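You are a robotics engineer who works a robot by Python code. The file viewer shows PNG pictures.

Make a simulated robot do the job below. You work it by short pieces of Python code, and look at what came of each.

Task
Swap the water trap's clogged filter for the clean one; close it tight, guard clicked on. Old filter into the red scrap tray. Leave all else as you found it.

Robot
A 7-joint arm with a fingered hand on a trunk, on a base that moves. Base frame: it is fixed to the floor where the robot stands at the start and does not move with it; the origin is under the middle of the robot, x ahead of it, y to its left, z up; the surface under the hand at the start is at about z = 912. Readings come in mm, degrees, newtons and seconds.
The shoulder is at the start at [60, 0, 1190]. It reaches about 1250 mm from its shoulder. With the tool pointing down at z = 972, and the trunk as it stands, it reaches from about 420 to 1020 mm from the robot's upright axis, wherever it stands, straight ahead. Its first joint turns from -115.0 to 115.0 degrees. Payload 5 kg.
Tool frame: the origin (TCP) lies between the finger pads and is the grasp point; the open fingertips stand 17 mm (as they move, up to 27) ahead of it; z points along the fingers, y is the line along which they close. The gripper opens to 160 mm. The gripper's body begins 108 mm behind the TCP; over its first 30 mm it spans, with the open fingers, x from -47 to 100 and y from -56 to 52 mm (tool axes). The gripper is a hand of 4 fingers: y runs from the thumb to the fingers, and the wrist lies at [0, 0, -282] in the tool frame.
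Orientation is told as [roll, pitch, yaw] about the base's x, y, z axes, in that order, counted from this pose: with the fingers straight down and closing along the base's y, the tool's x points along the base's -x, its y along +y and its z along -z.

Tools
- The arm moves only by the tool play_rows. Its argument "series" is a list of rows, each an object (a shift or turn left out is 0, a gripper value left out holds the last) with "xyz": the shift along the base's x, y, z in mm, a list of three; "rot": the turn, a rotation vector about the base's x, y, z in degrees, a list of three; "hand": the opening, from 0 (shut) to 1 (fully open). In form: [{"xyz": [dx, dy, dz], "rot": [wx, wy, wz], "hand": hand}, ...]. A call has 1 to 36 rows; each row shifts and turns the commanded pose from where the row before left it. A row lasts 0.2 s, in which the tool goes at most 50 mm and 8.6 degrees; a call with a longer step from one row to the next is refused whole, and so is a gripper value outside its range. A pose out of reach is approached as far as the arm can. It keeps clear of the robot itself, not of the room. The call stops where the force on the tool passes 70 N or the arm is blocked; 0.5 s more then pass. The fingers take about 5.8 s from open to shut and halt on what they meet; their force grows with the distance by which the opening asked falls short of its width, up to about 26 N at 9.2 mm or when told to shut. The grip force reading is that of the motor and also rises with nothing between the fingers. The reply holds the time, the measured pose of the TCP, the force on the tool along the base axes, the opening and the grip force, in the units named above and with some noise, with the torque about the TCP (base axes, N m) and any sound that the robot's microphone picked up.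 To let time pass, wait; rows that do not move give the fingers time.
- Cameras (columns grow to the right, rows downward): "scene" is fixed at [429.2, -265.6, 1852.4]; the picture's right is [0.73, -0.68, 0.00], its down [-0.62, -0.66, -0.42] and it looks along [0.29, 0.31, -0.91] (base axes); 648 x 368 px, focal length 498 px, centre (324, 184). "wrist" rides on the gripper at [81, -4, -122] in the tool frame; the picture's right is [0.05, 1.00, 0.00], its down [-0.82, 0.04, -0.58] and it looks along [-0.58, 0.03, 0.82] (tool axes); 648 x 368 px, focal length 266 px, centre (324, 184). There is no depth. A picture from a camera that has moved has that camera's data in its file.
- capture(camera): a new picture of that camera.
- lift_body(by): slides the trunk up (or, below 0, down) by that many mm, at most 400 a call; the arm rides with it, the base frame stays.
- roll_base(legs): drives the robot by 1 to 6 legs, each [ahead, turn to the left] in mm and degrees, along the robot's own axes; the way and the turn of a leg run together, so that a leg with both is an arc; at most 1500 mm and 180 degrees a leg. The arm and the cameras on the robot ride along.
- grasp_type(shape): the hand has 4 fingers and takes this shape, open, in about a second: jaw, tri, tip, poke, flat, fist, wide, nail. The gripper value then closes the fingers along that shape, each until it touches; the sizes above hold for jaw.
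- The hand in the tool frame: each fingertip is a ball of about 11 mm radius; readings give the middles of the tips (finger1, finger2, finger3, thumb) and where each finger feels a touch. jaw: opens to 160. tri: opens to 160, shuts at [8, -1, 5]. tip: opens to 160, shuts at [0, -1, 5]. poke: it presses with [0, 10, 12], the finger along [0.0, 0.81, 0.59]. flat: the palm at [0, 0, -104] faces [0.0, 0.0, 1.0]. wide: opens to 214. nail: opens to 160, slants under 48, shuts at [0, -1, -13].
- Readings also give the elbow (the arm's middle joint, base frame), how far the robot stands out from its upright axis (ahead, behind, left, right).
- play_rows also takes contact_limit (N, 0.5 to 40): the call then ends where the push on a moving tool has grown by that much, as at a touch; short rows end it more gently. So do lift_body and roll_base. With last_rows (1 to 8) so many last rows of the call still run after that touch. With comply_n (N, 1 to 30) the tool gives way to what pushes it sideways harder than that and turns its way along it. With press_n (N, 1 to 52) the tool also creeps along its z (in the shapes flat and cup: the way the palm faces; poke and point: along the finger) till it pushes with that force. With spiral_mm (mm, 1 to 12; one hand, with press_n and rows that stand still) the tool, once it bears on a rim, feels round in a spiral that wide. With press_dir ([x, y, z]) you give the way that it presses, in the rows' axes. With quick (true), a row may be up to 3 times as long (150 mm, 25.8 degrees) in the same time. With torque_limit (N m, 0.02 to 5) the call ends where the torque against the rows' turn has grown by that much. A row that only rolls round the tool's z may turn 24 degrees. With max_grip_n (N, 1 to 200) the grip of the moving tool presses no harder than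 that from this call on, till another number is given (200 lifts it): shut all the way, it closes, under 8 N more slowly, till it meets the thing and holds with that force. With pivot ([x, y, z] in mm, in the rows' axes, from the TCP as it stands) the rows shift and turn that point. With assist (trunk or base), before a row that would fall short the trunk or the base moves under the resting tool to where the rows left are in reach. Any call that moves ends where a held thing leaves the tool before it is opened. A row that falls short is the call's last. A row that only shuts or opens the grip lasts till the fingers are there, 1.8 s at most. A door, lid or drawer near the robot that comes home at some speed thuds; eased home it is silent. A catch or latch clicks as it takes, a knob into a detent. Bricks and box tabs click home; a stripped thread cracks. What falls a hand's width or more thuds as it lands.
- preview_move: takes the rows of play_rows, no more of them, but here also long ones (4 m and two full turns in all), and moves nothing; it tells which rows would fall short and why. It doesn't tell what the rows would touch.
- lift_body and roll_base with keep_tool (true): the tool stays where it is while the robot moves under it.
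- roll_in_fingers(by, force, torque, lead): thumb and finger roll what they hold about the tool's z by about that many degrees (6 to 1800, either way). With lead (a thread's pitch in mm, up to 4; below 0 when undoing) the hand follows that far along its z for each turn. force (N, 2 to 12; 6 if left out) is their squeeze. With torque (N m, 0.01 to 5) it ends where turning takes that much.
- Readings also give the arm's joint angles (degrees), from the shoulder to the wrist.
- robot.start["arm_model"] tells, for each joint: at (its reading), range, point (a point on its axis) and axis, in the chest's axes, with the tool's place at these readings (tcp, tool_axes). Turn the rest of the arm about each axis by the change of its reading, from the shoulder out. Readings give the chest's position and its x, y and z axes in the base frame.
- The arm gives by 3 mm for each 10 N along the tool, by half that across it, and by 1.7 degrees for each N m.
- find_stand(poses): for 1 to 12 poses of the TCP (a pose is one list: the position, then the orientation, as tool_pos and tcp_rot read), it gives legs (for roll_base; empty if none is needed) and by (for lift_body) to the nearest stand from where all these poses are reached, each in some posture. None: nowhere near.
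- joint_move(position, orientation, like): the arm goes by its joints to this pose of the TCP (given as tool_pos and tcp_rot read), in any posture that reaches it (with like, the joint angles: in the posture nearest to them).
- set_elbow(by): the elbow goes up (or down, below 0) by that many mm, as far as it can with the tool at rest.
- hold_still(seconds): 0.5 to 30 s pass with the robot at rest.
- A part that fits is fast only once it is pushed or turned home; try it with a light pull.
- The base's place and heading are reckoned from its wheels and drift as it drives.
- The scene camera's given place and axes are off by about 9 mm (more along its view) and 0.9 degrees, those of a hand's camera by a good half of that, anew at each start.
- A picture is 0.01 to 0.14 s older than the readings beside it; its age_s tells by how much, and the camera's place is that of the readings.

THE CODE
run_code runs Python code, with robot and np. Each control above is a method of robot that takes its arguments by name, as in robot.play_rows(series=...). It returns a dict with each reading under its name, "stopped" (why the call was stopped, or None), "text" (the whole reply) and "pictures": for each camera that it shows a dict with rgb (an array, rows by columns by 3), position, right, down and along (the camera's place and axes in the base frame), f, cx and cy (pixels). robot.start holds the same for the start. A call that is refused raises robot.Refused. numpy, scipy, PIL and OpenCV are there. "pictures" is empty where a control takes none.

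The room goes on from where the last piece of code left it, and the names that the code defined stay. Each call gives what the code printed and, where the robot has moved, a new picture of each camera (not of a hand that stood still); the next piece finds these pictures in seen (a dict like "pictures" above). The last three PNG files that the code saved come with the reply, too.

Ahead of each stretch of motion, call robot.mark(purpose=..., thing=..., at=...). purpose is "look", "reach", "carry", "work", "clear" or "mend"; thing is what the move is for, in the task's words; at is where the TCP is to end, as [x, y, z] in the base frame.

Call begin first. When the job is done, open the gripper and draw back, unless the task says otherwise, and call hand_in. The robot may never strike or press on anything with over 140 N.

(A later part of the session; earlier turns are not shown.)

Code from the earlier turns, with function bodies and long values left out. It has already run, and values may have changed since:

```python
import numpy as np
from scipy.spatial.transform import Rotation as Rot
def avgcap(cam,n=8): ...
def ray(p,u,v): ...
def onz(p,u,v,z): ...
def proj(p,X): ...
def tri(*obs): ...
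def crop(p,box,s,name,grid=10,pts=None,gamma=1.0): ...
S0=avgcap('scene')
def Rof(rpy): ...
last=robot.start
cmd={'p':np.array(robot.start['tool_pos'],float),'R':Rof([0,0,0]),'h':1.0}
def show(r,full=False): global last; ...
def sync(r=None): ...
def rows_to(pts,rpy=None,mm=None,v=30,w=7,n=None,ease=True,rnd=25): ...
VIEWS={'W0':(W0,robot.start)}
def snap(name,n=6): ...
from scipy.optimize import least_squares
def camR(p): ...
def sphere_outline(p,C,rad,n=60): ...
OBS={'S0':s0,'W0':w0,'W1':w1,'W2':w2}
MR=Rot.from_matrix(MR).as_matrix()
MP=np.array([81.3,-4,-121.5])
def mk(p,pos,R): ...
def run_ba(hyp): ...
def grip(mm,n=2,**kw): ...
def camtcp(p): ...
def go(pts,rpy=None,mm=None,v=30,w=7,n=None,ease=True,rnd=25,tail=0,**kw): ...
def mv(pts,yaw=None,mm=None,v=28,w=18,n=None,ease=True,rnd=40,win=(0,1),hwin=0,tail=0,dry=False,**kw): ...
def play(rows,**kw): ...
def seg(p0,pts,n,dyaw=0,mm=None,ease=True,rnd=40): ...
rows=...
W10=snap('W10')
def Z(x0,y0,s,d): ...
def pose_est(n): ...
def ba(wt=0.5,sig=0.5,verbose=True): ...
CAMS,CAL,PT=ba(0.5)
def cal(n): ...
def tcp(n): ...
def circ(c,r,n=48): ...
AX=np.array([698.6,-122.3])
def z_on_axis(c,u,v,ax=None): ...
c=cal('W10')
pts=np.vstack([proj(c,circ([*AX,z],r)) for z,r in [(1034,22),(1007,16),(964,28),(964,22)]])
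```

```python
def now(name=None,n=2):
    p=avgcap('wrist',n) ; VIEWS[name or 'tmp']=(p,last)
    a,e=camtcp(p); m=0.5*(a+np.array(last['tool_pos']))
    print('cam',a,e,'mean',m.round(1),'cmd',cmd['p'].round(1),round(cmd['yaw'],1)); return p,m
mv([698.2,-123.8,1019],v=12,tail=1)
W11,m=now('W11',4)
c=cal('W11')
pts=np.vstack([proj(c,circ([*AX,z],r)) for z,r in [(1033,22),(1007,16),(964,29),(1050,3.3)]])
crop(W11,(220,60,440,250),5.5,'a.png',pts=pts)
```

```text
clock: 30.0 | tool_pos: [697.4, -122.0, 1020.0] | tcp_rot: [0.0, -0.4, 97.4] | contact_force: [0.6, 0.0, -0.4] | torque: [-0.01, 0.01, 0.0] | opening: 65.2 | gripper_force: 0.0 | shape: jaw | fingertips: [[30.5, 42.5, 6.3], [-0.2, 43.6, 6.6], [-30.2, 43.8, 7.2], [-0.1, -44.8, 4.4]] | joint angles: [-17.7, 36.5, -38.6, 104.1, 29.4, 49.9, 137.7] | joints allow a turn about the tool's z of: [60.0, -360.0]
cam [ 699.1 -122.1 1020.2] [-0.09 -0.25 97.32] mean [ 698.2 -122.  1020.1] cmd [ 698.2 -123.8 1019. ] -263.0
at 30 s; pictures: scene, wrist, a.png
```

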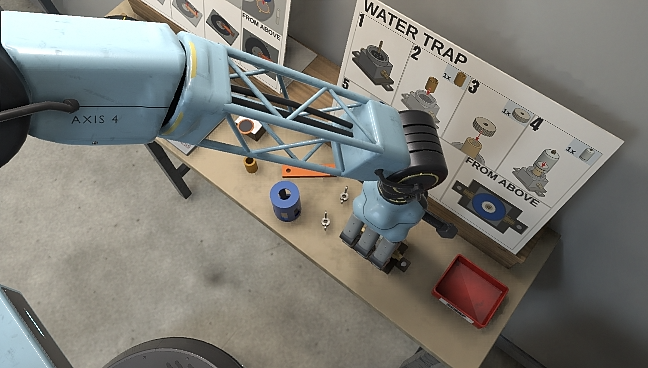

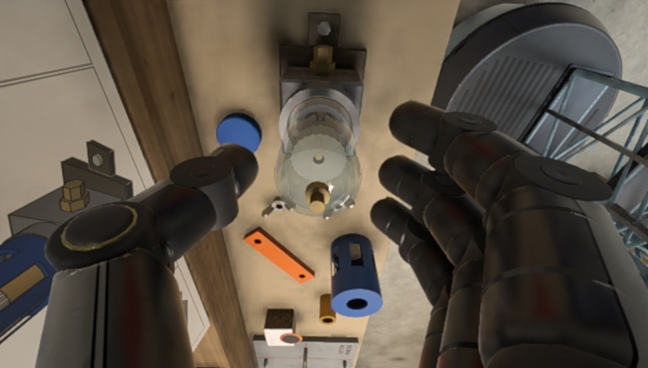

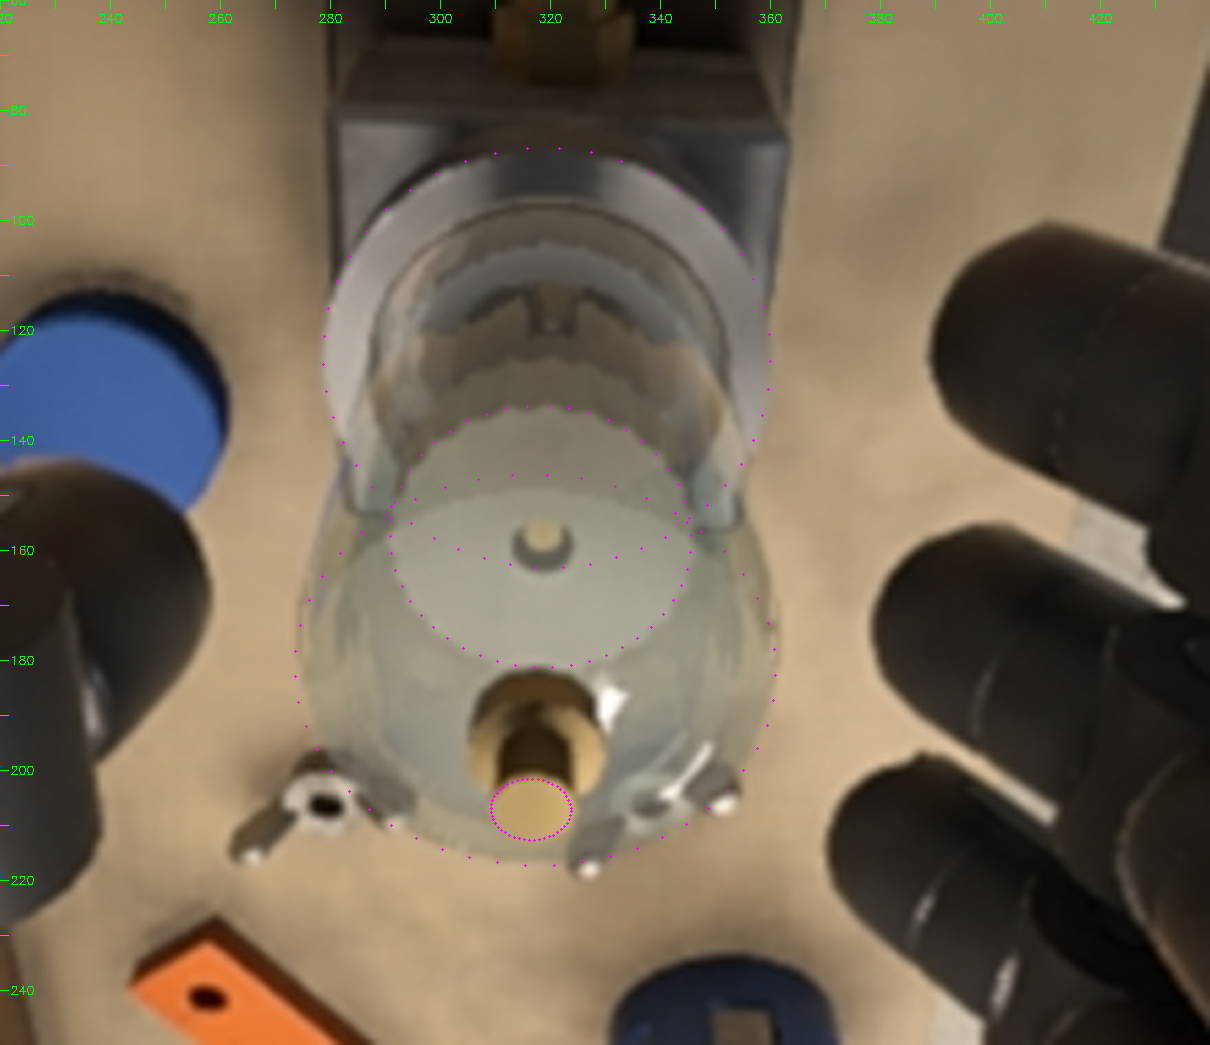

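```python
grip(30,2)
W12,m=now('W12',3)
robot.mark(purpose='work',thing='bowl',at=[698.6,-122.3,1022])
for i in range(4):
    r=play([{'rot':[0,0,2.0]}])
    if abs(r['torque'][2])>1.2: break
W13,m=now('W13',3)
crop(W12,(220,60,440,250),5,'a.png');crop(W13,(220,60,440,250),5,'b.png')
```

```text
clock: 31.7 | tool_pos: [700.9, -121.0, 1020.5] | tcp_rot: [0.0, -0.3, 97.4] | contact_force: [8.1, -0.3, -0.1] | mean force: [3.85, 0.05, 0.15] | torque: [-0.02, 0.1, -0.02] | opening: 35.2 | gripper_force: 17.8 | shape: jaw | fingertips: [[30.1, 19.0, 3.9], [1.0, 32.9, 6.4], [-29.9, 18.4, 3.7], [0.2, -29.7, 3.9]] | touch: [-, [1.1, 24.7, 5.7], -, [0.7, -20.5, 3.8]] | joint angles: [-17.8, 36.7, -38.6, 103.7, 29.3, 50.0, 137.9] | joints allow a turn about the tool's z of: [60.0, -360.0]
cam [ 701.1 -121.3 1020.6] [-0.03 -0.27 97.35] mean [ 701.  -121.2 1020.6] cmd [ 698.2 -123.8 1019. ] -263.0
clock: 32.5 | tool_pos: [699.5, -121.2, 1020.5] | tcp_rot: [0.1, -0.2, 98.9] | contact_force: [6.4, 0.3, -0.2] | torque: [0.02, 0.06, -0.12] | opening: 35.8 | gripper_force: 15.5 | shape: jaw | fingertips: [[29.5, 21.6, 3.8], [1.0, 32.9, 6.4], [-29.6, 21.0, 4.1], [0.2, -30.3, 4.3]] | touch: [-, [0.2, 25.4, 5.7], -, [0.2, -20.8, 4.2]] | joint angles: [-17.6, 36.5, -38.3, 103.8, 29.0, 49.9, 136.6] | joints allow a turn about the tool's z of: [60.0, -360.0]
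clock: 33.1 | tool_pos: [699.6, -121.6, 1020.4] | tcp_rot: [0.1, -0.1, 100.9] | contact_force: [6.0, -0.2, 1.0] | torque: [0.02, -0.01, -0.2] | opening: 35.8 | gripper_force: 16.2 | shape: jaw | fingertips: [[29.5, 21.6, 3.8], [1.0, 32.9, 6.4], [-29.6, 21.0, 4.1], [0.2, -30.3, 4.3]] | touch: [-, [-1.5, 24.7, 5.9], -, [1.1, -21.0, 4.4]] | joint angles: [-17.3, 36.4, -37.8, 103.8, 28.6, 49.7, 134.9] | joints allow a turn about the tool's z of: [60.0, -360.0]
clock: 33.6 | tool_pos: [699.8, -124.1, 1020.3] | tcp_rot: [0.0, -0.1, 102.7] | contact_force: [5.9, -1.1, 0.7] | torque: [0.0, 0.05, -0.14] | opening: 35.8 | gripper_force: 15.8 | shape: jaw | fingertips: [[29.5, 21.6, 3.8], [-0.1, 33.3, 7.6], [-29.6, 21.0, 4.1], [0.2, -30.3, 4.3]] | touch: [-, [-2.3, 24.7, 6.2], -, [1.6, -21.9, 4.5]] | joint angles: [-17.0, 36.3, -37.5, 103.8, 28.3, 49.6, 133.5] | joints allow a turn about the tool's z of: [70.0, -360.0]
clock: 34.0 | tool_pos: [699.6, -122.3, 1019.3] | tcp_rot: [-0.1, -0.1, 104.8] | contact_force: [5.9, -1.2, -0.3] | torque: [0.02, -0.02, -0.17] | opening: 35.2 | gripper_force: 15.8 | shape: jaw | fingertips: [[29.5, 21.6, 3.8], [-0.4, 33.1, 5.2], [-29.6, 21.0, 4.1], [0.2, -30.3, 4.3]] | touch: [-, [-1.5, 23.6, 5.3], -, [0.9, -21.4, 3.9]] | joint angles: [-16.8, 36.1, -37.0, 103.9, 27.8, 49.4, 131.7] | joints allow a turn about the tool's z of: [70.0, -360.0]
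cam [ 700.9 -120.9 1021. ] [ -0.14   0.06 104.79] mean [ 700.2 -121.6 1020.2] cmd [ 698.2 -123.8 1019. ] -255.0
at 34 s; pictures: scene, wrist, a.png, b.png
```

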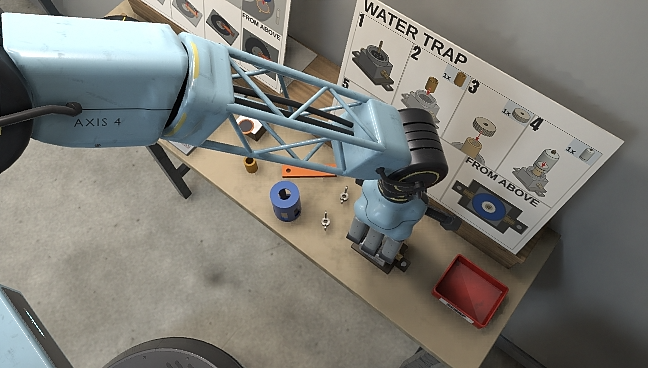

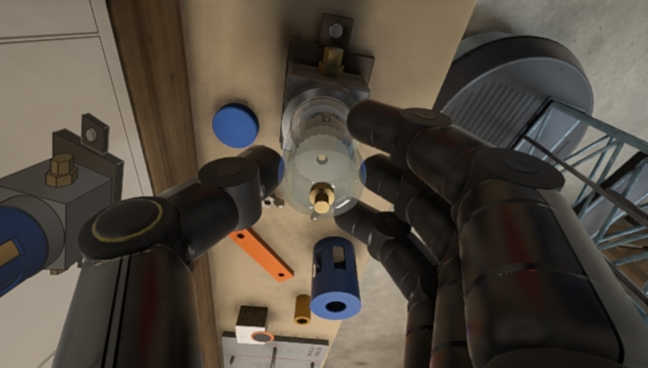

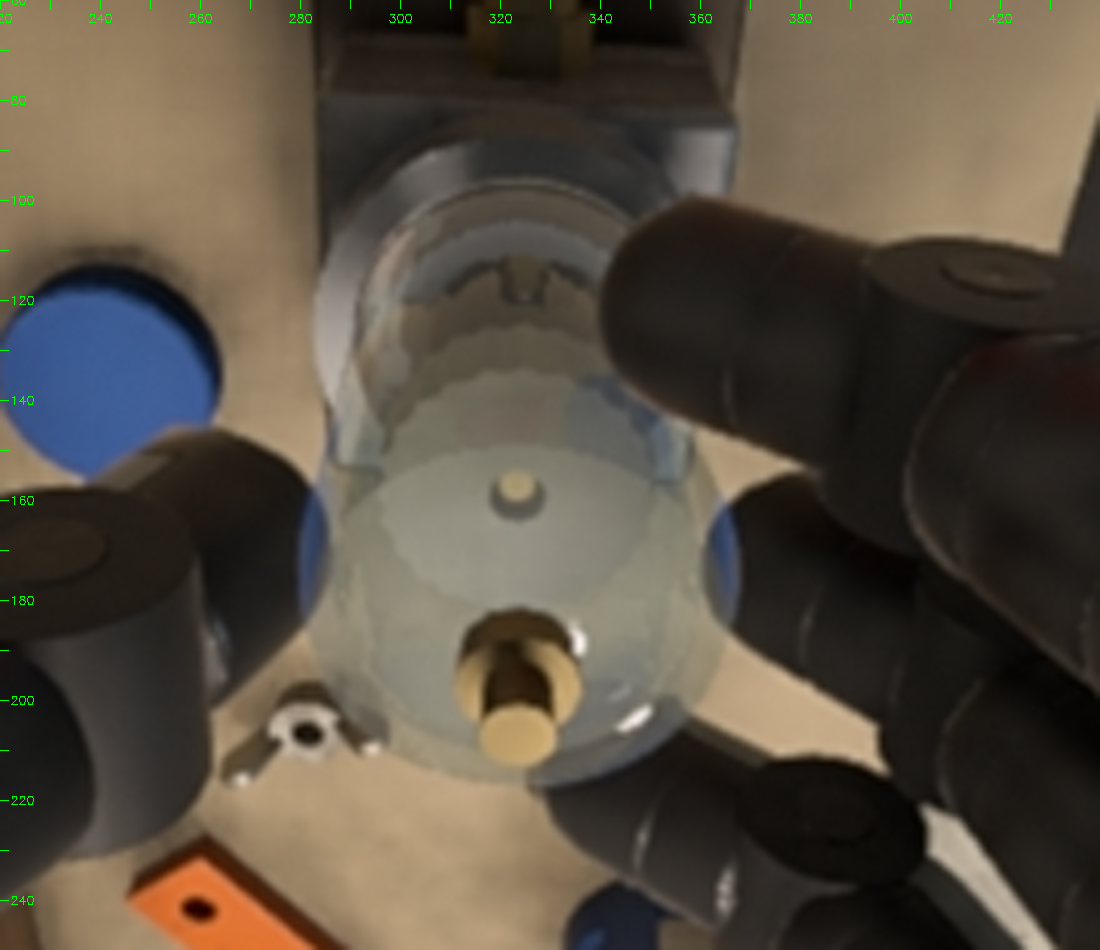

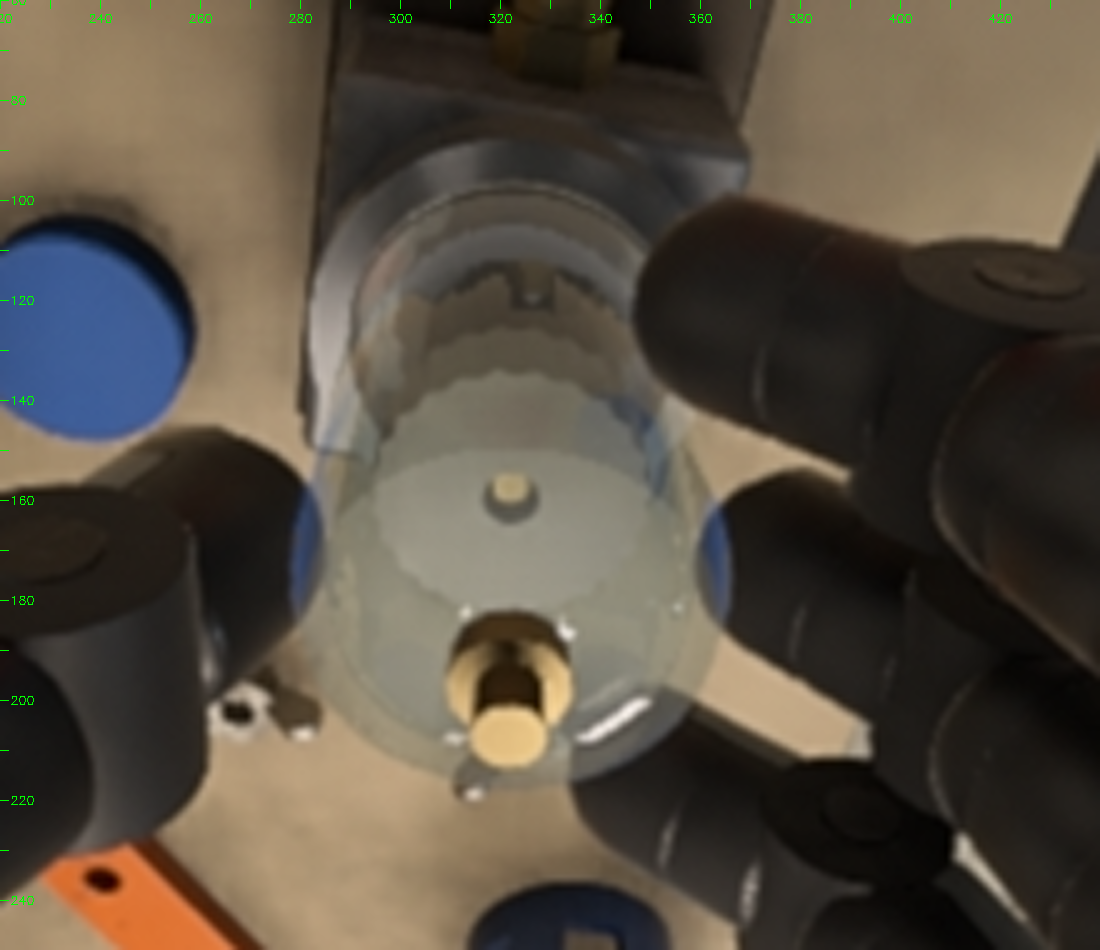

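```python
def ty(yaw): a=np.radians(yaw); return np.array([-np.sin(a),np.cos(a),0])
def tx(yaw): a=np.radians(yaw); return np.array([-np.cos(a),-np.sin(a),0])
def arc(dyaw,off=3.3,dz=0,step=8.4,first=None):
    n=int(np.ceil(abs(dyaw)/step));rows=[];y=cmd['yaw']
    for i in range(n):
        d=-off*(ty(y+dyaw/n)-ty(y))+[0,0,dz/n];y+=dyaw/n
        if first is not None and i<2: d=d+np.array(first)/2
        rows.append({'xyz':[float(a) for a in d],'rot':[0,0,float(dyaw/n)]})
    return rows
r=play(arc(120,first=[3.0,0.5,0],dz=0.5)+[{'xyz':[0,0,0]}]*2)
W14,m=now('W14',3)
crop(W14,(220,60,440,250),5,'a.png')
```

```text
clock: 37.4 | tool_pos: [696.3, -120.9, 1020.6] | tcp_rot: [0.0, -0.2, -134.8] | contact_force: [-0.7, -1.6, 0.9] | mean force: [-1.17, -1.24, 0.53] | torque: [-0.01, -0.02, -0.02] | opening: 33.5 | gripper_force: 10.3 | shape: jaw | fingertips: [[30.6, 23.6, 5.5], [-0.4, 32.9, 6.7], [-29.0, 23.4, 5.0], [-0.3, -28.6, 4.3]] | touch: [-, [1.1, 24.9, 7.3], -, [-0.5, -19.9, 3.9]] | joint angles: [4.2, 30.8, -8.4, 104.4, 5.7, 45.3, 29.3] | joints allow a turn about the tool's z of: [190.0, -260.0]
cam [ 695.7 -120.8 1022.4] [   0.06   -0.25 -134.79] mean [ 696.  -120.8 1021.5] cmd [ 695.7 -121.8 1019.5] -135.0
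at 37 s; pictures: scene, wrist, a.png
```

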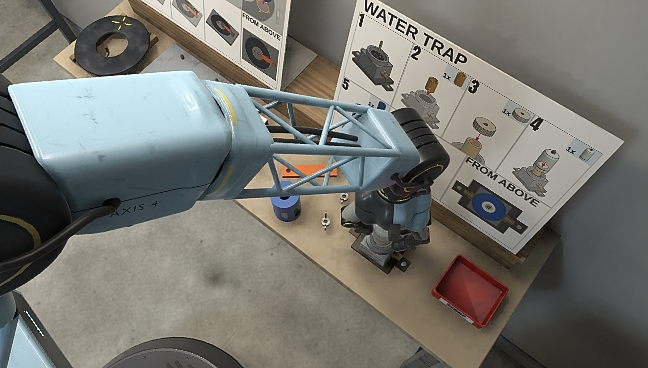

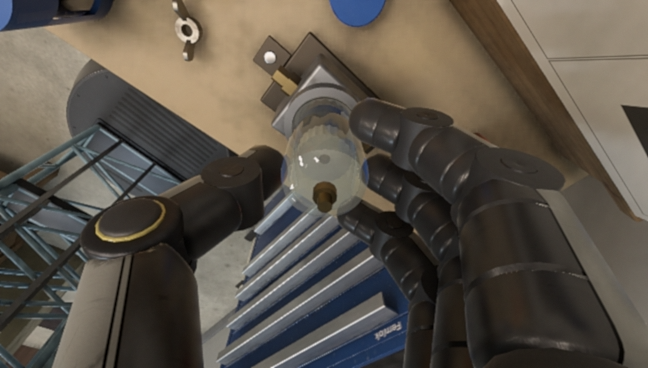

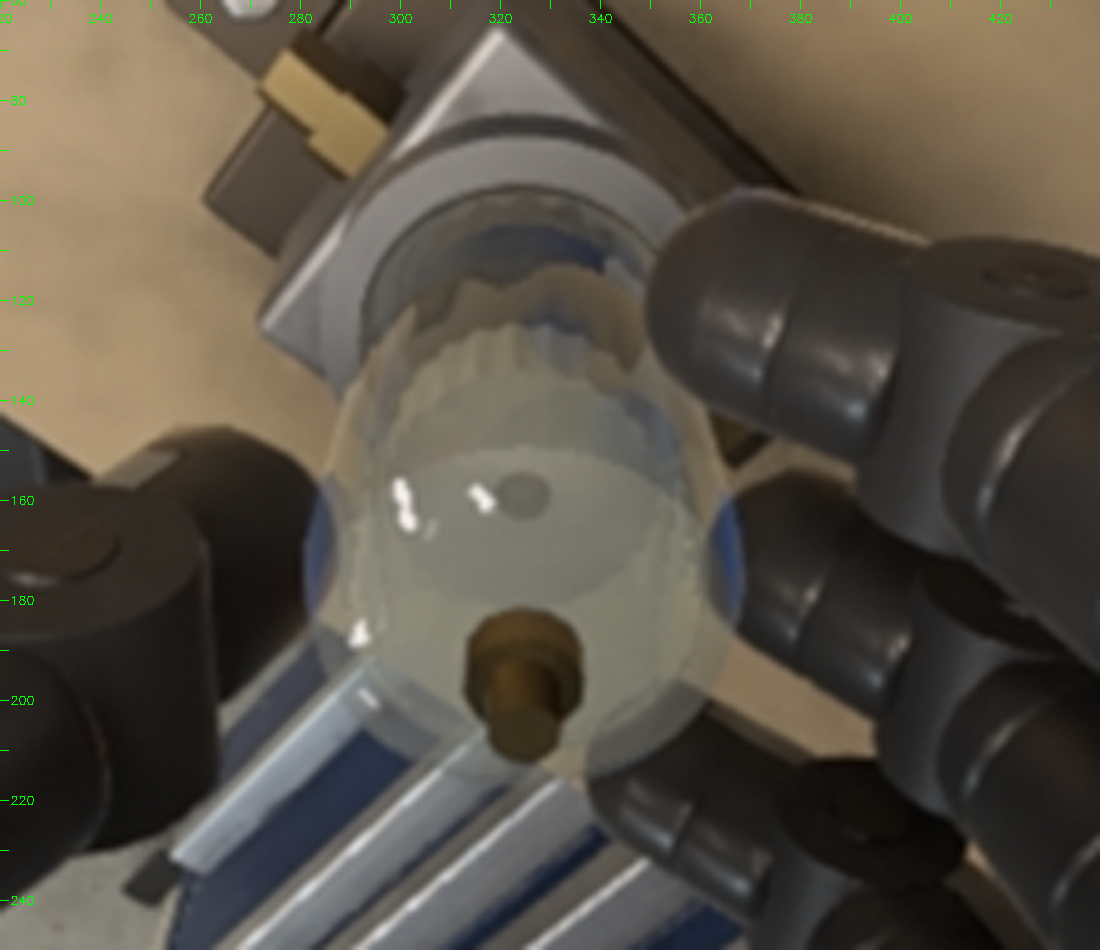

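```python
r=play(arc(232,dz=2.6)+[{'xyz':[0,0,0]}]*3)
W15,m=now('W15',3)
crop(W15,(220,60,440,250),5,'a.png')
```

```text
clock: 43.7 | tool_pos: [701.1, -121.3, 1022.7] | tcp_rot: [-0.2, 0.2, 97.2] | contact_force: [-0.4, 1.5, -2.7] | mean force: [-0.55, 2.22, -2.06] | torque: [0.02, -0.01, -0.04] | opening: 33.3 | gripper_force: 10.3 | shape: jaw | fingertips: [[30.6, 23.6, 5.5], [-0.4, 32.9, 6.7], [-30.0, 21.9, 5.1], [-0.3, -30.3, 4.4]] | touch: [-, [0.3, 24.4, 6.7], -, [-1.0, -19.3, 3.3]] | joint angles: [46.6, 40.9, 49.7, 103.7, -38.5, 53.7, -167.1] | joints allow a turn about the tool's z of: [360.0, -20.0]
cam [ 701.3 -121.2 1023. ] [-0.17  0.18 97.23] mean [ 701.2 -121.2 1022.8] cmd [ 701.3 -123.8 1022.1] 97.0
at 44 s; pictures: scene, wrist, a.png
```

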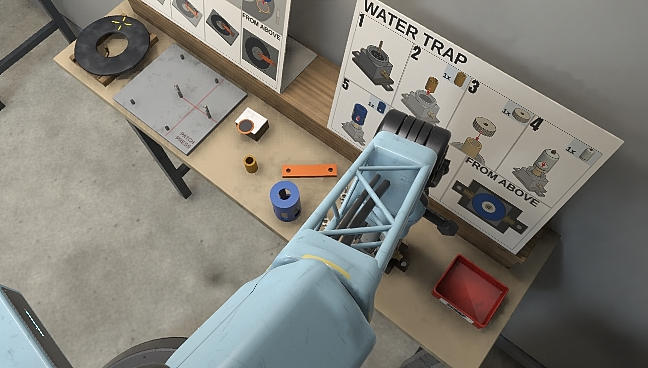

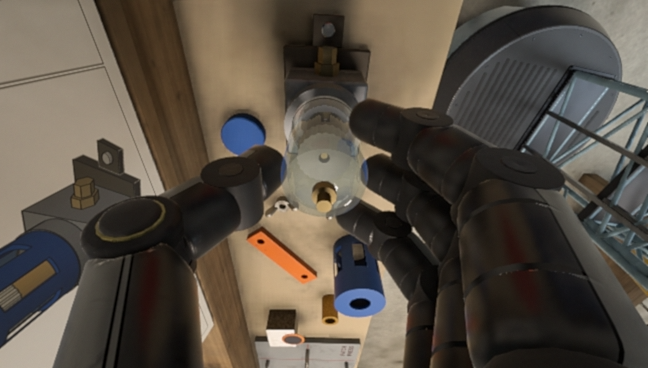

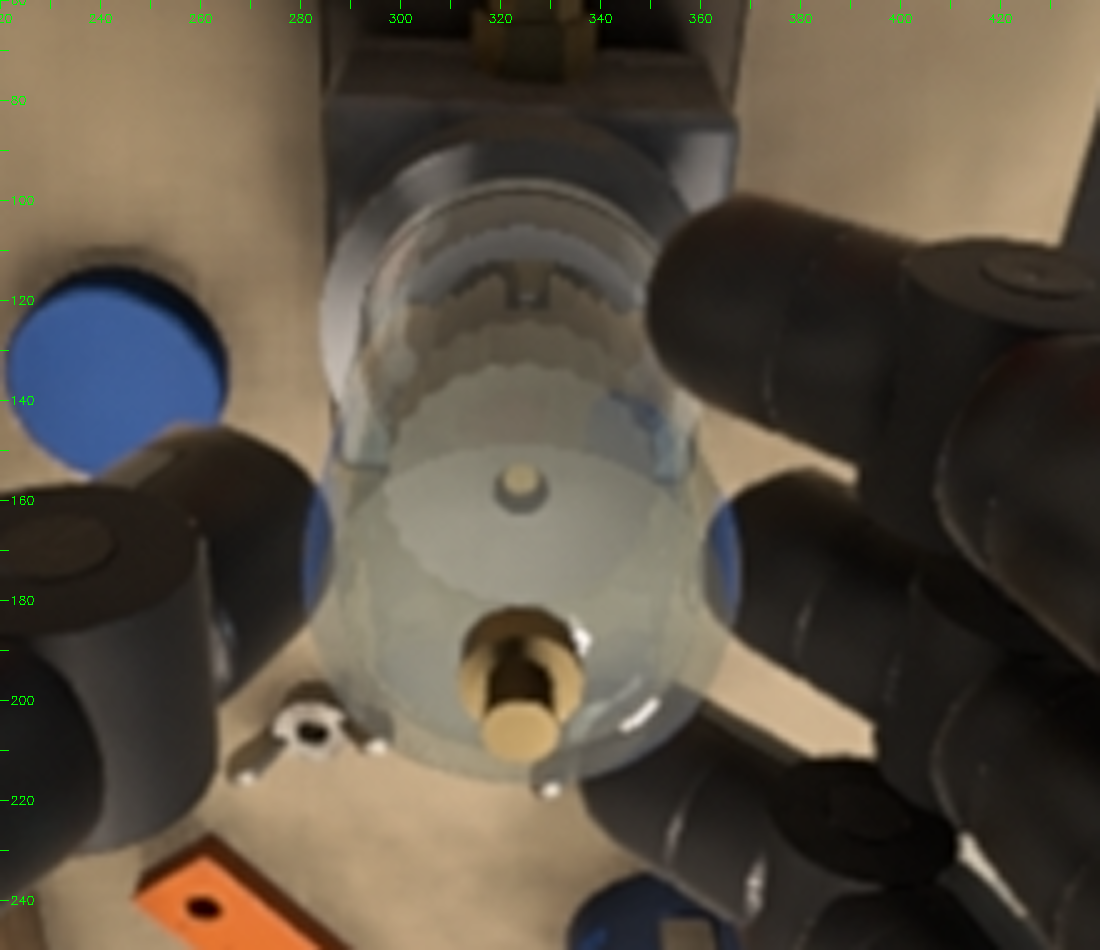

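```python
def rewind(dyaw,mm_open,mm_shut):
    n=int(np.ceil(abs(dyaw)/23))
    return play([{'hand':mm_open/160}]+[{'rot':[0,0,dyaw/n]}]*n+[{'xyz':[0,0,0]}]+[{'hand':mm_shut/160}]+[{'xyz':[0,0,0]}]*2)
rewind(-360,60,30)
r=play(arc(200,dz=2.1)+[{'xyz':[0,0,0]}]*3)
W16,m=now('W16',3)
crop(W16,(220,60,440,250),5,'a.png')
```

```text
clock: 50.6 | tool_pos: [702.3, -122.6, 1022.4] | tcp_rot: [0.4, 0.1, 97.3] | contact_force: [4.0, 0.4, -0.1] | mean force: [1.25, -0.12, 0.08] | torque: [-0.04, 0.17, -0.03] | opening: 34.5 | gripper_force: 16.0 | shape: jaw | fingertips: [[29.7, 18.8, 4.8], [0.5, 34.8, 6.7], [-29.6, 18.3, 3.8], [-0.4, -27.4, 3.5]] | touch: [-, [-0.1, 26.9, 7.5], -, [0.5, -18.1, 2.3]] | joint angles: [-16.5, 36.2, -36.7, 103.1, 27.1, 50.1, 139.9] | joints allow a turn about the tool's z of: [60.0, -360.0]
clock: 56.2 | tool_pos: [695.5, -124.1, 1023.9] | tcp_rot: [0.1, -0.1, -62.8] | contact_force: [0.2, 0.3, -2.3] | mean force: [0.19, 0.0, -2.17] | torque: [0.02, 0.0, -0.02] | opening: 33.5 | gripper_force: 9.8 | shape: jaw | fingertips: [[29.4, 23.3, 5.4], [-0.2, 33.8, 7.3], [-29.1, 22.2, 4.3], [-0.2, -28.6, 4.3]] | touch: [-, [0.5, 25.9, 6.4], -, [-0.4, -19.1, 2.9]] | joint angles: [20.0, 30.6, 11.6, 104.4, -8.2, 45.6, -31.4] | joints allow a turn about the tool's z of: [260.0, -180.0]
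cam [ 696.4 -124.6 1025.9] [  0.09  -0.09 -63.  ] mean [ 696.  -124.4 1024.9] cmd [ 695.1 -125.7 1024.2] -63.0
at 56 s; pictures: scene, wrist, a.png
```

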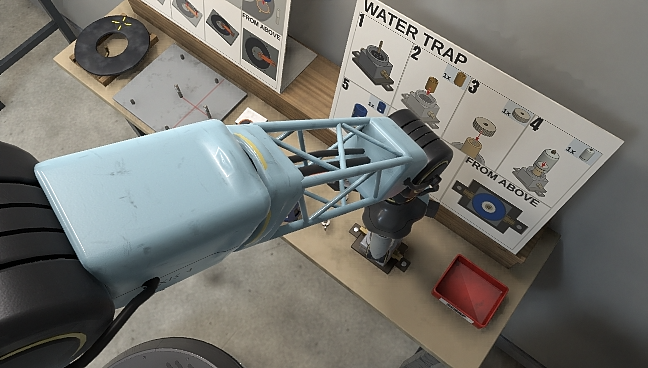

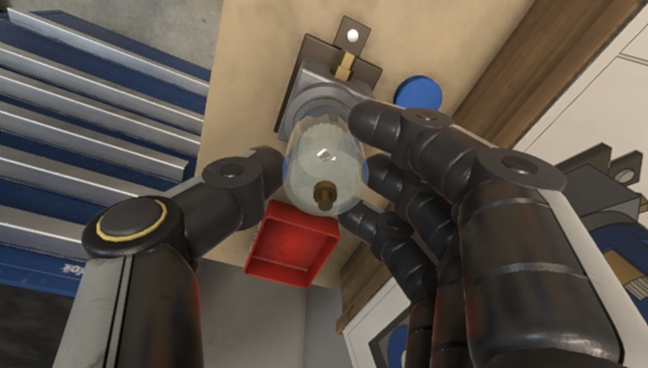

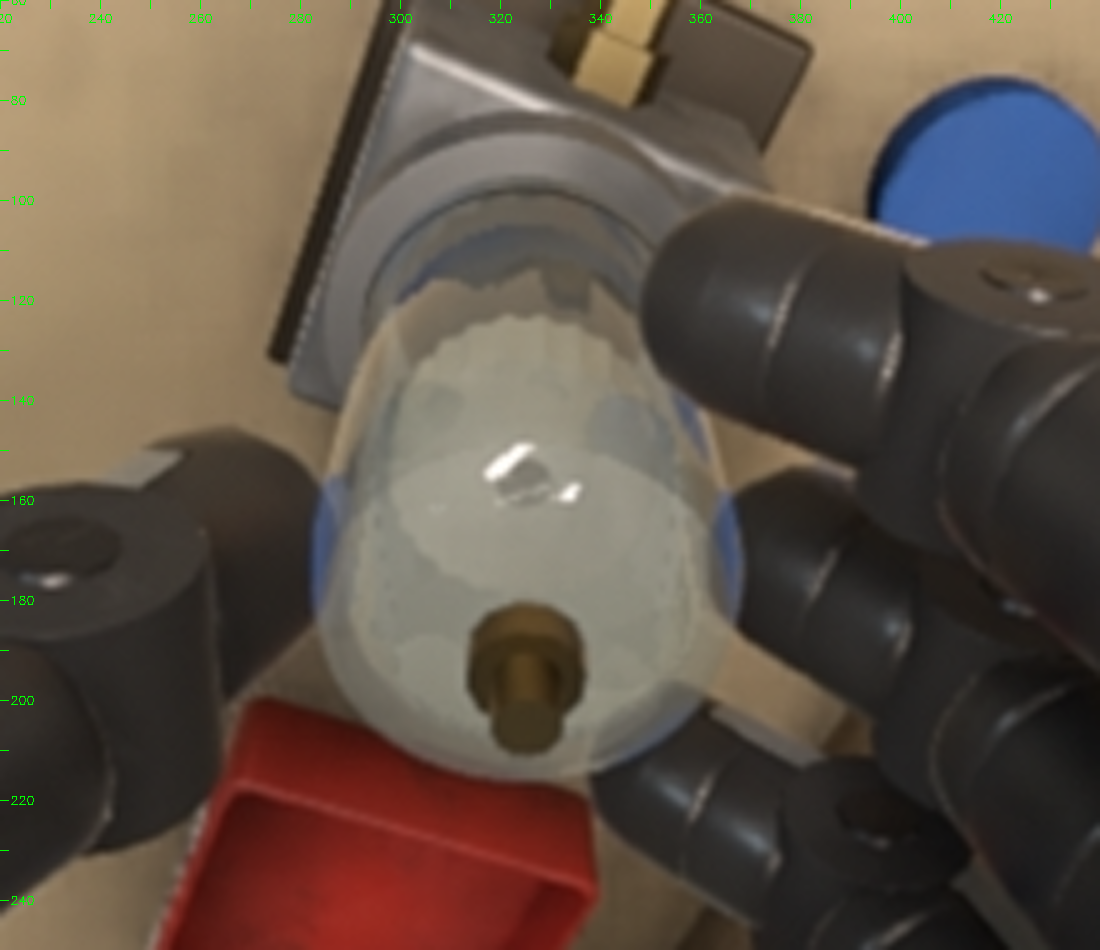

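```python
r=play(arc(160,dz=0.9)+[{'xyz':[0,0,0]}]*3)
W17,m=now('W17',3)
crop(W17,(220,60,440,250),5,'a.png')
```

```text
clock: 60.9 | tool_pos: [701.2, -122.9, 1026.3] | tcp_rot: [0.1, 0.0, 97.4] | contact_force: [-0.2, 1.1, -0.1] | mean force: [0.51, 0.17, 0.65] | torque: [0.03, -0.01, -0.05] | opening: 33.3 | gripper_force: 8.5 | shape: jaw | fingertips: [[29.4, 23.3, 5.4], [0.2, 32.6, 6.9], [-29.1, 22.2, 4.3], [-0.2, -28.6, 4.3]] | touch: [-, [1.2, 25.1, 8.3], -, [-1.4, -18.0, 4.2]] | joint angles: [47.9, 41.6, 51.6, 103.3, -39.4, 54.9, -166.7] | joints allow a turn about the tool's z of: [360.0, -20.0]
cam [ 701.5 -121.8 1027. ] [-0.04 -0.07 97.39] mean [ 701.4 -122.4 1026.6] cmd [ 701.3 -123.8 1025.1] 97.0
at 61 s; pictures: scene, wrist, a.png
```

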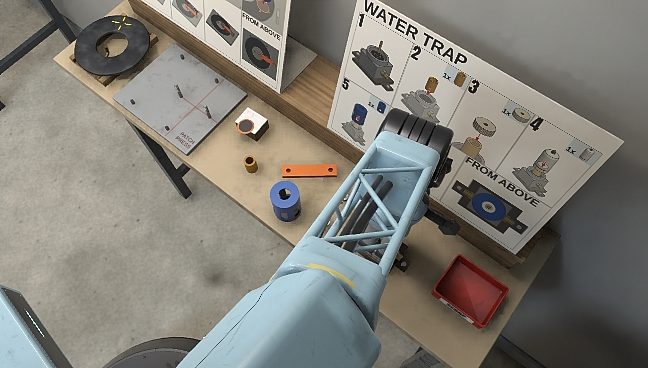

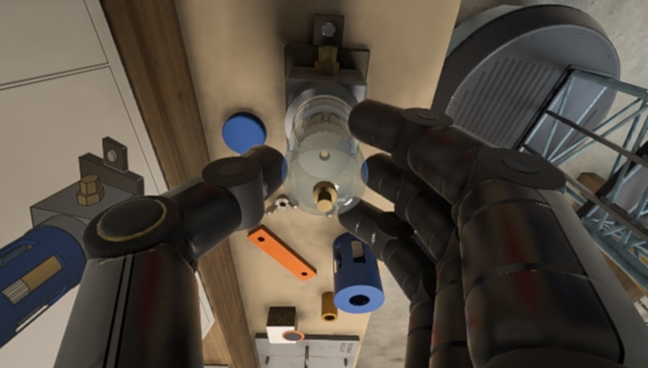

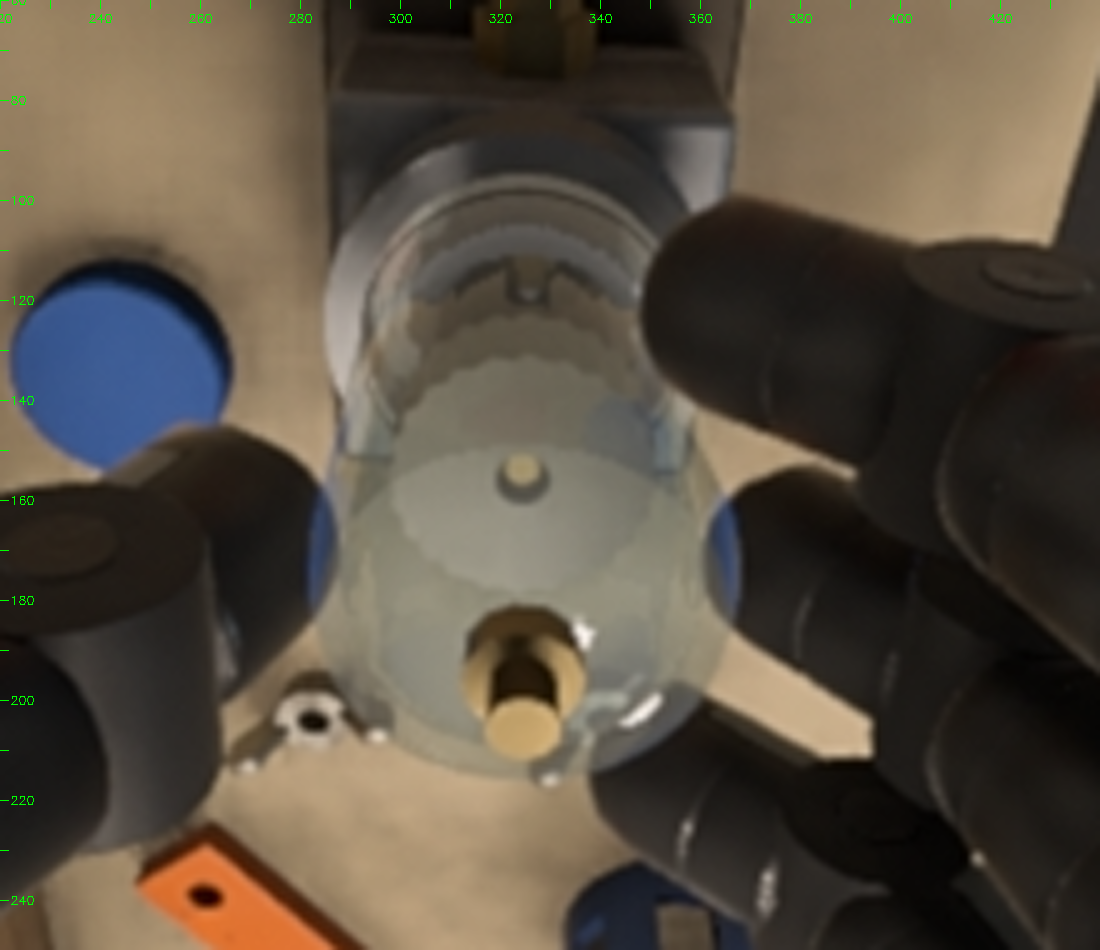

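```python
r=mv(cmd['p']+[0,0,6],n=6,ease=False,contact_limit=4,tail=2)
W18,m=now('W18',3)
crop(W18,(220,60,440,250),5,'a.png')
```

```text
clock: 62.2 | tool_pos: [701.2, -122.8, 1026.4] | tcp_rot: [0.1, 0.0, 97.4] | contact_force: [-0.4, 0.9, -1.3] | torque: [0.03, 0.03, -0.03] | opening: 33.3 | gripper_force: 8.5 | shape: jaw | fingertips: [[29.4, 23.3, 5.4], [0.2, 32.6, 6.9], [-29.1, 22.2, 4.3], [-0.2, -28.6, 4.3]] | touch: [-, [1.0, 24.8, 8.1], -, [0.1, -19.1, 4.7]] | joint angles: [47.8, 41.5, 51.6, 103.4, -39.3, 54.9, -166.7] | joints allow a turn about the tool's z of: [360.0, -20.0] | stopped in row 4: the force on the tool changed by as much as was asked; the commanded pose now lies on the row's line, as far along as the tool got
cam [ 701.5 -121.8 1027.2] [-0.03 -0.06 97.31] mean [ 701.4 -122.3 1026.8] cmd [ 701.3 -123.8 1026.4] 97.0
at 62 s; pictures: scene, wrist, a.png
```

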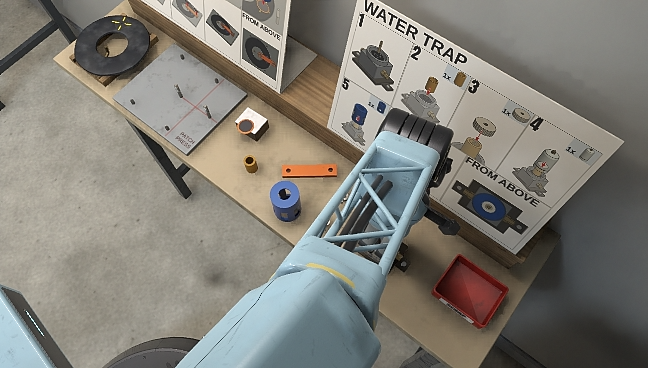

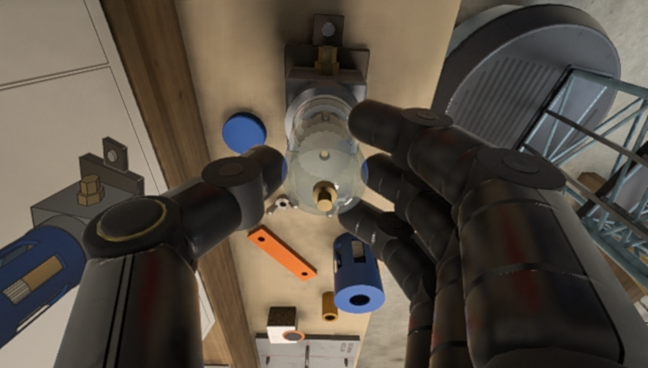

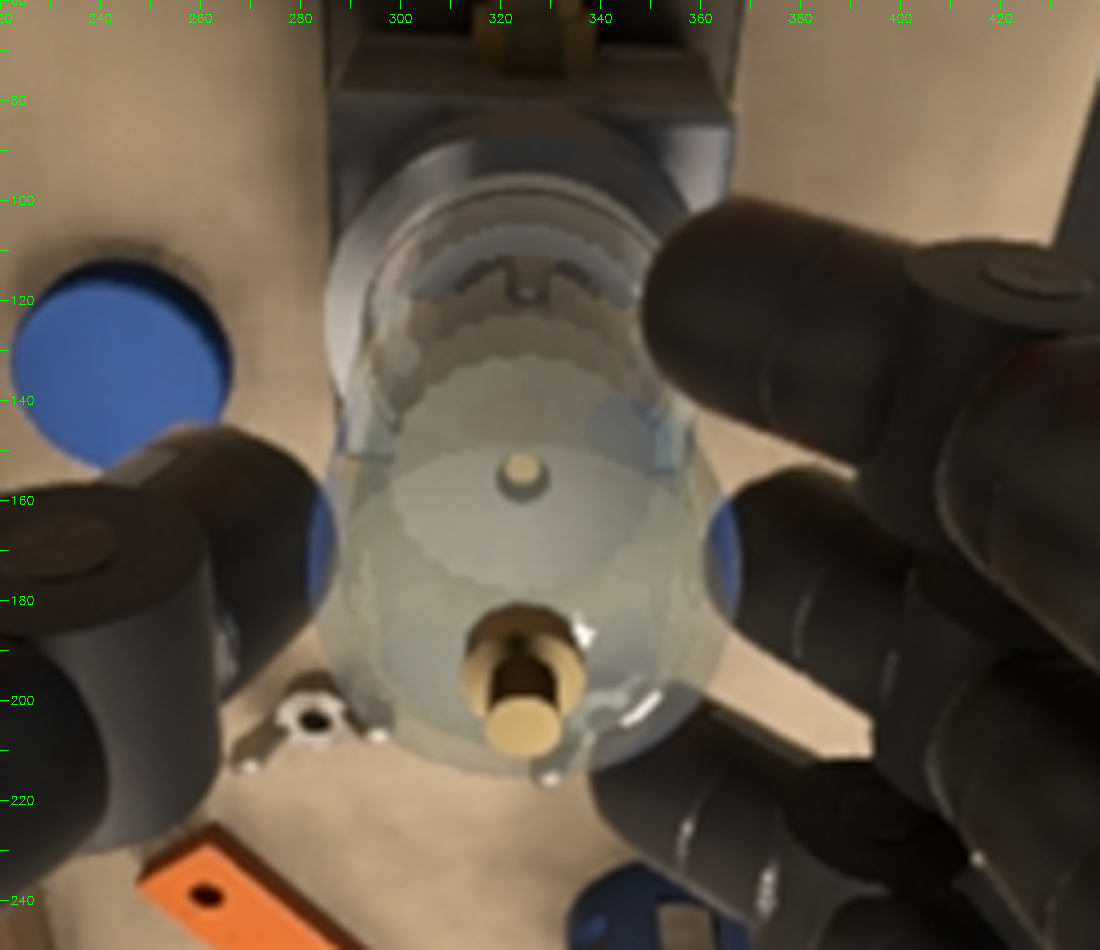

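```python
rewind(-360,60,30)
r=play(arc(270,dz=4.2)+[{'xyz':[0,0,0]}]*3)
W19,m=now('W19',3)
crop(W19,(220,60,440,250),5,'a.png')
```

```text
clock: 69.1 | tool_pos: [702.9, -121.1, 1026.0] | tcp_rot: [0.0, -0.2, 97.2] | contact_force: [3.6, 1.3, 0.0] | mean force: [1.08, -0.05, 0.22] | torque: [0.0, 0.1, -0.02] | opening: 32.7 | gripper_force: 13.3 | shape: jaw | fingertips: [[30.2, 17.5, 4.9], [-0.1, 34.9, 6.6], [-29.9, 18.0, 4.4], [-0.1, -27.6, 3.5]] | touch: [-, [0.1, 26.8, 7.6], -, [-0.4, -17.5, 2.3]] | joint angles: [-14.7, 35.1, -34.3, 103.0, 25.3, 49.8, 141.4] | joints allow a turn about the tool's z of: [60.0, -360.0]
clock: 76.4 | tool_pos: [699.3, -126.1, 1028.8] | tcp_rot: [0.0, 0.0, 7.2] | contact_force: [-0.4, 0.4, -0.9] | mean force: [0.01, 0.28, -0.29] | torque: [-0.04, -0.01, 0.02] | opening: 34.2 | gripper_force: 11.6 | shape: jaw | fingertips: [[30.0, 21.6, 4.9], [-0.3, 33.9, 7.6], [-30.7, 22.0, 5.0], [0.0, -29.4, 4.1]] | touch: [-, [0.2, 25.9, 6.9], -, [0.1, -19.4, 2.7]] | joint angles: [33.9, 33.4, 30.1, 103.6, -21.5, 48.8, -90.7] | joints allow a turn about the tool's z of: [330.0, -110.0]
cam [ 699.7 -126.  1030.8] [0.02 0.04 7.19] mean [ 699.5 -126.  1029.8] cmd [ 698.4 -127.4 1030.6] 7.0
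at 76 s; pictures: scene, wrist, a.png
```

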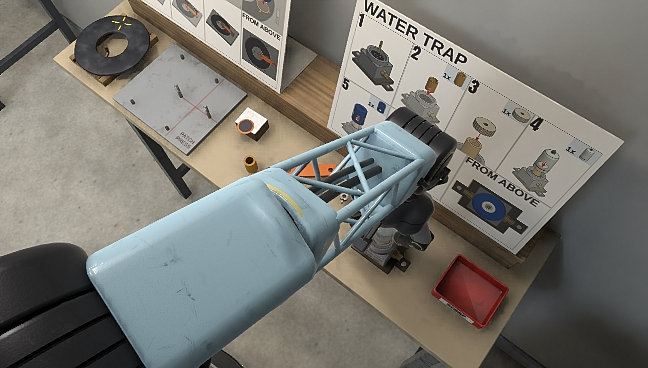

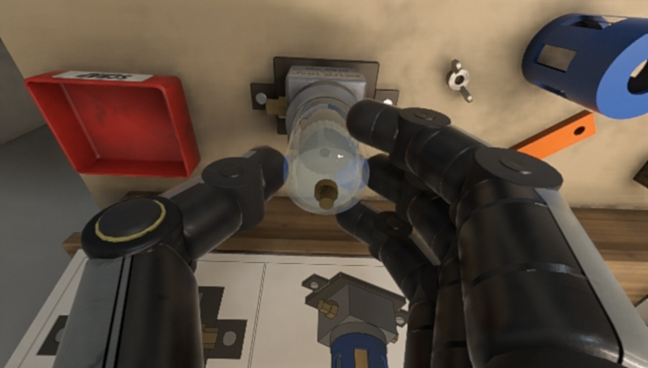

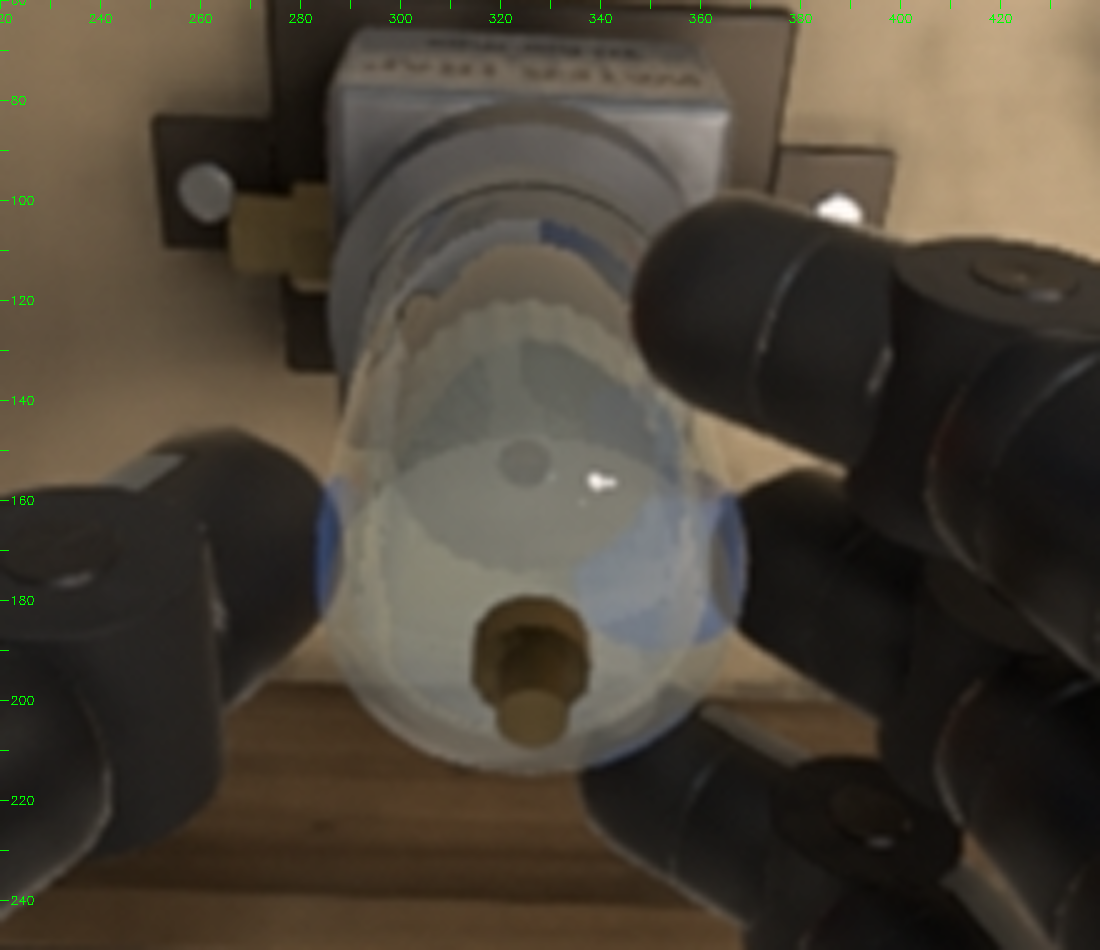

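```python
BOWL_OFF=dict(p=cmd['p'].copy(),m=m.copy(),yaw=cmd['yaw'])
robot.mark(purpose='carry',thing='bowl',at=[624,-60,975])
r=mv(cmd['p']+[0,0,16],n=5,ease=False,contact_limit=4)
if not r['stopped']:
    mv(cmd['p']+[0,0,46],v=12)
W20,m=now('W20',3)
crop(W20,(220,30,440,250),5,'a.png')
```

```text
clock: 77.9 | tool_pos: [698.6, -126.3, 1045.6] | tcp_rot: [0.0, 0.0, 7.0] | contact_force: [-0.8, -0.2, -0.9] | torque: [0.0, -0.01, 0.04] | opening: 34.2 | gripper_force: 11.3 | shape: jaw | fingertips: [[30.0, 21.6, 4.9], [-0.3, 33.9, 7.6], [-30.7, 22.0, 5.0], [0.0, -29.4, 4.1]] | touch: [-, [0.4, 26.0, 7.1], -, [-0.2, -19.0, 3.3]] | joint angles: [34.4, 32.3, 30.6, 103.1, -20.7, 50.3, -91.3] | joints allow a turn about the tool's z of: [330.0, -110.0]
clock: 79.0 | tool_pos: [699.4, -126.4, 1091.6] | tcp_rot: [0.0, 0.0, 7.0] | contact_force: [0.5, -0.5, 0.6] | torque: [0.04, 0.0, 0.01] | opening: 34.2 | gripper_force: 11.4 | shape: jaw | fingertips: [[30.0, 21.6, 4.9], [-0.3, 33.9, 7.6], [-30.7, 22.0, 5.0], [0.0, -29.4, 4.1]] | touch: [-, [-0.4, 26.0, 6.7], -, [-0.4, -19.2, 2.9]] | joint angles: [35.4, 29.3, 32.0, 101.2, -18.5, 54.7, -93.0] | joints allow a turn about the tool's z of: [330.0, -110.0]
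cam [ 698.  -125.5 1092.8] [0.1  0.06 7.04] mean [ 698.7 -126.  1092.2] cmd [ 698.4 -127.4 1092.6] 7.0
at 79 s; pictures: scene, wrist, a.png
```

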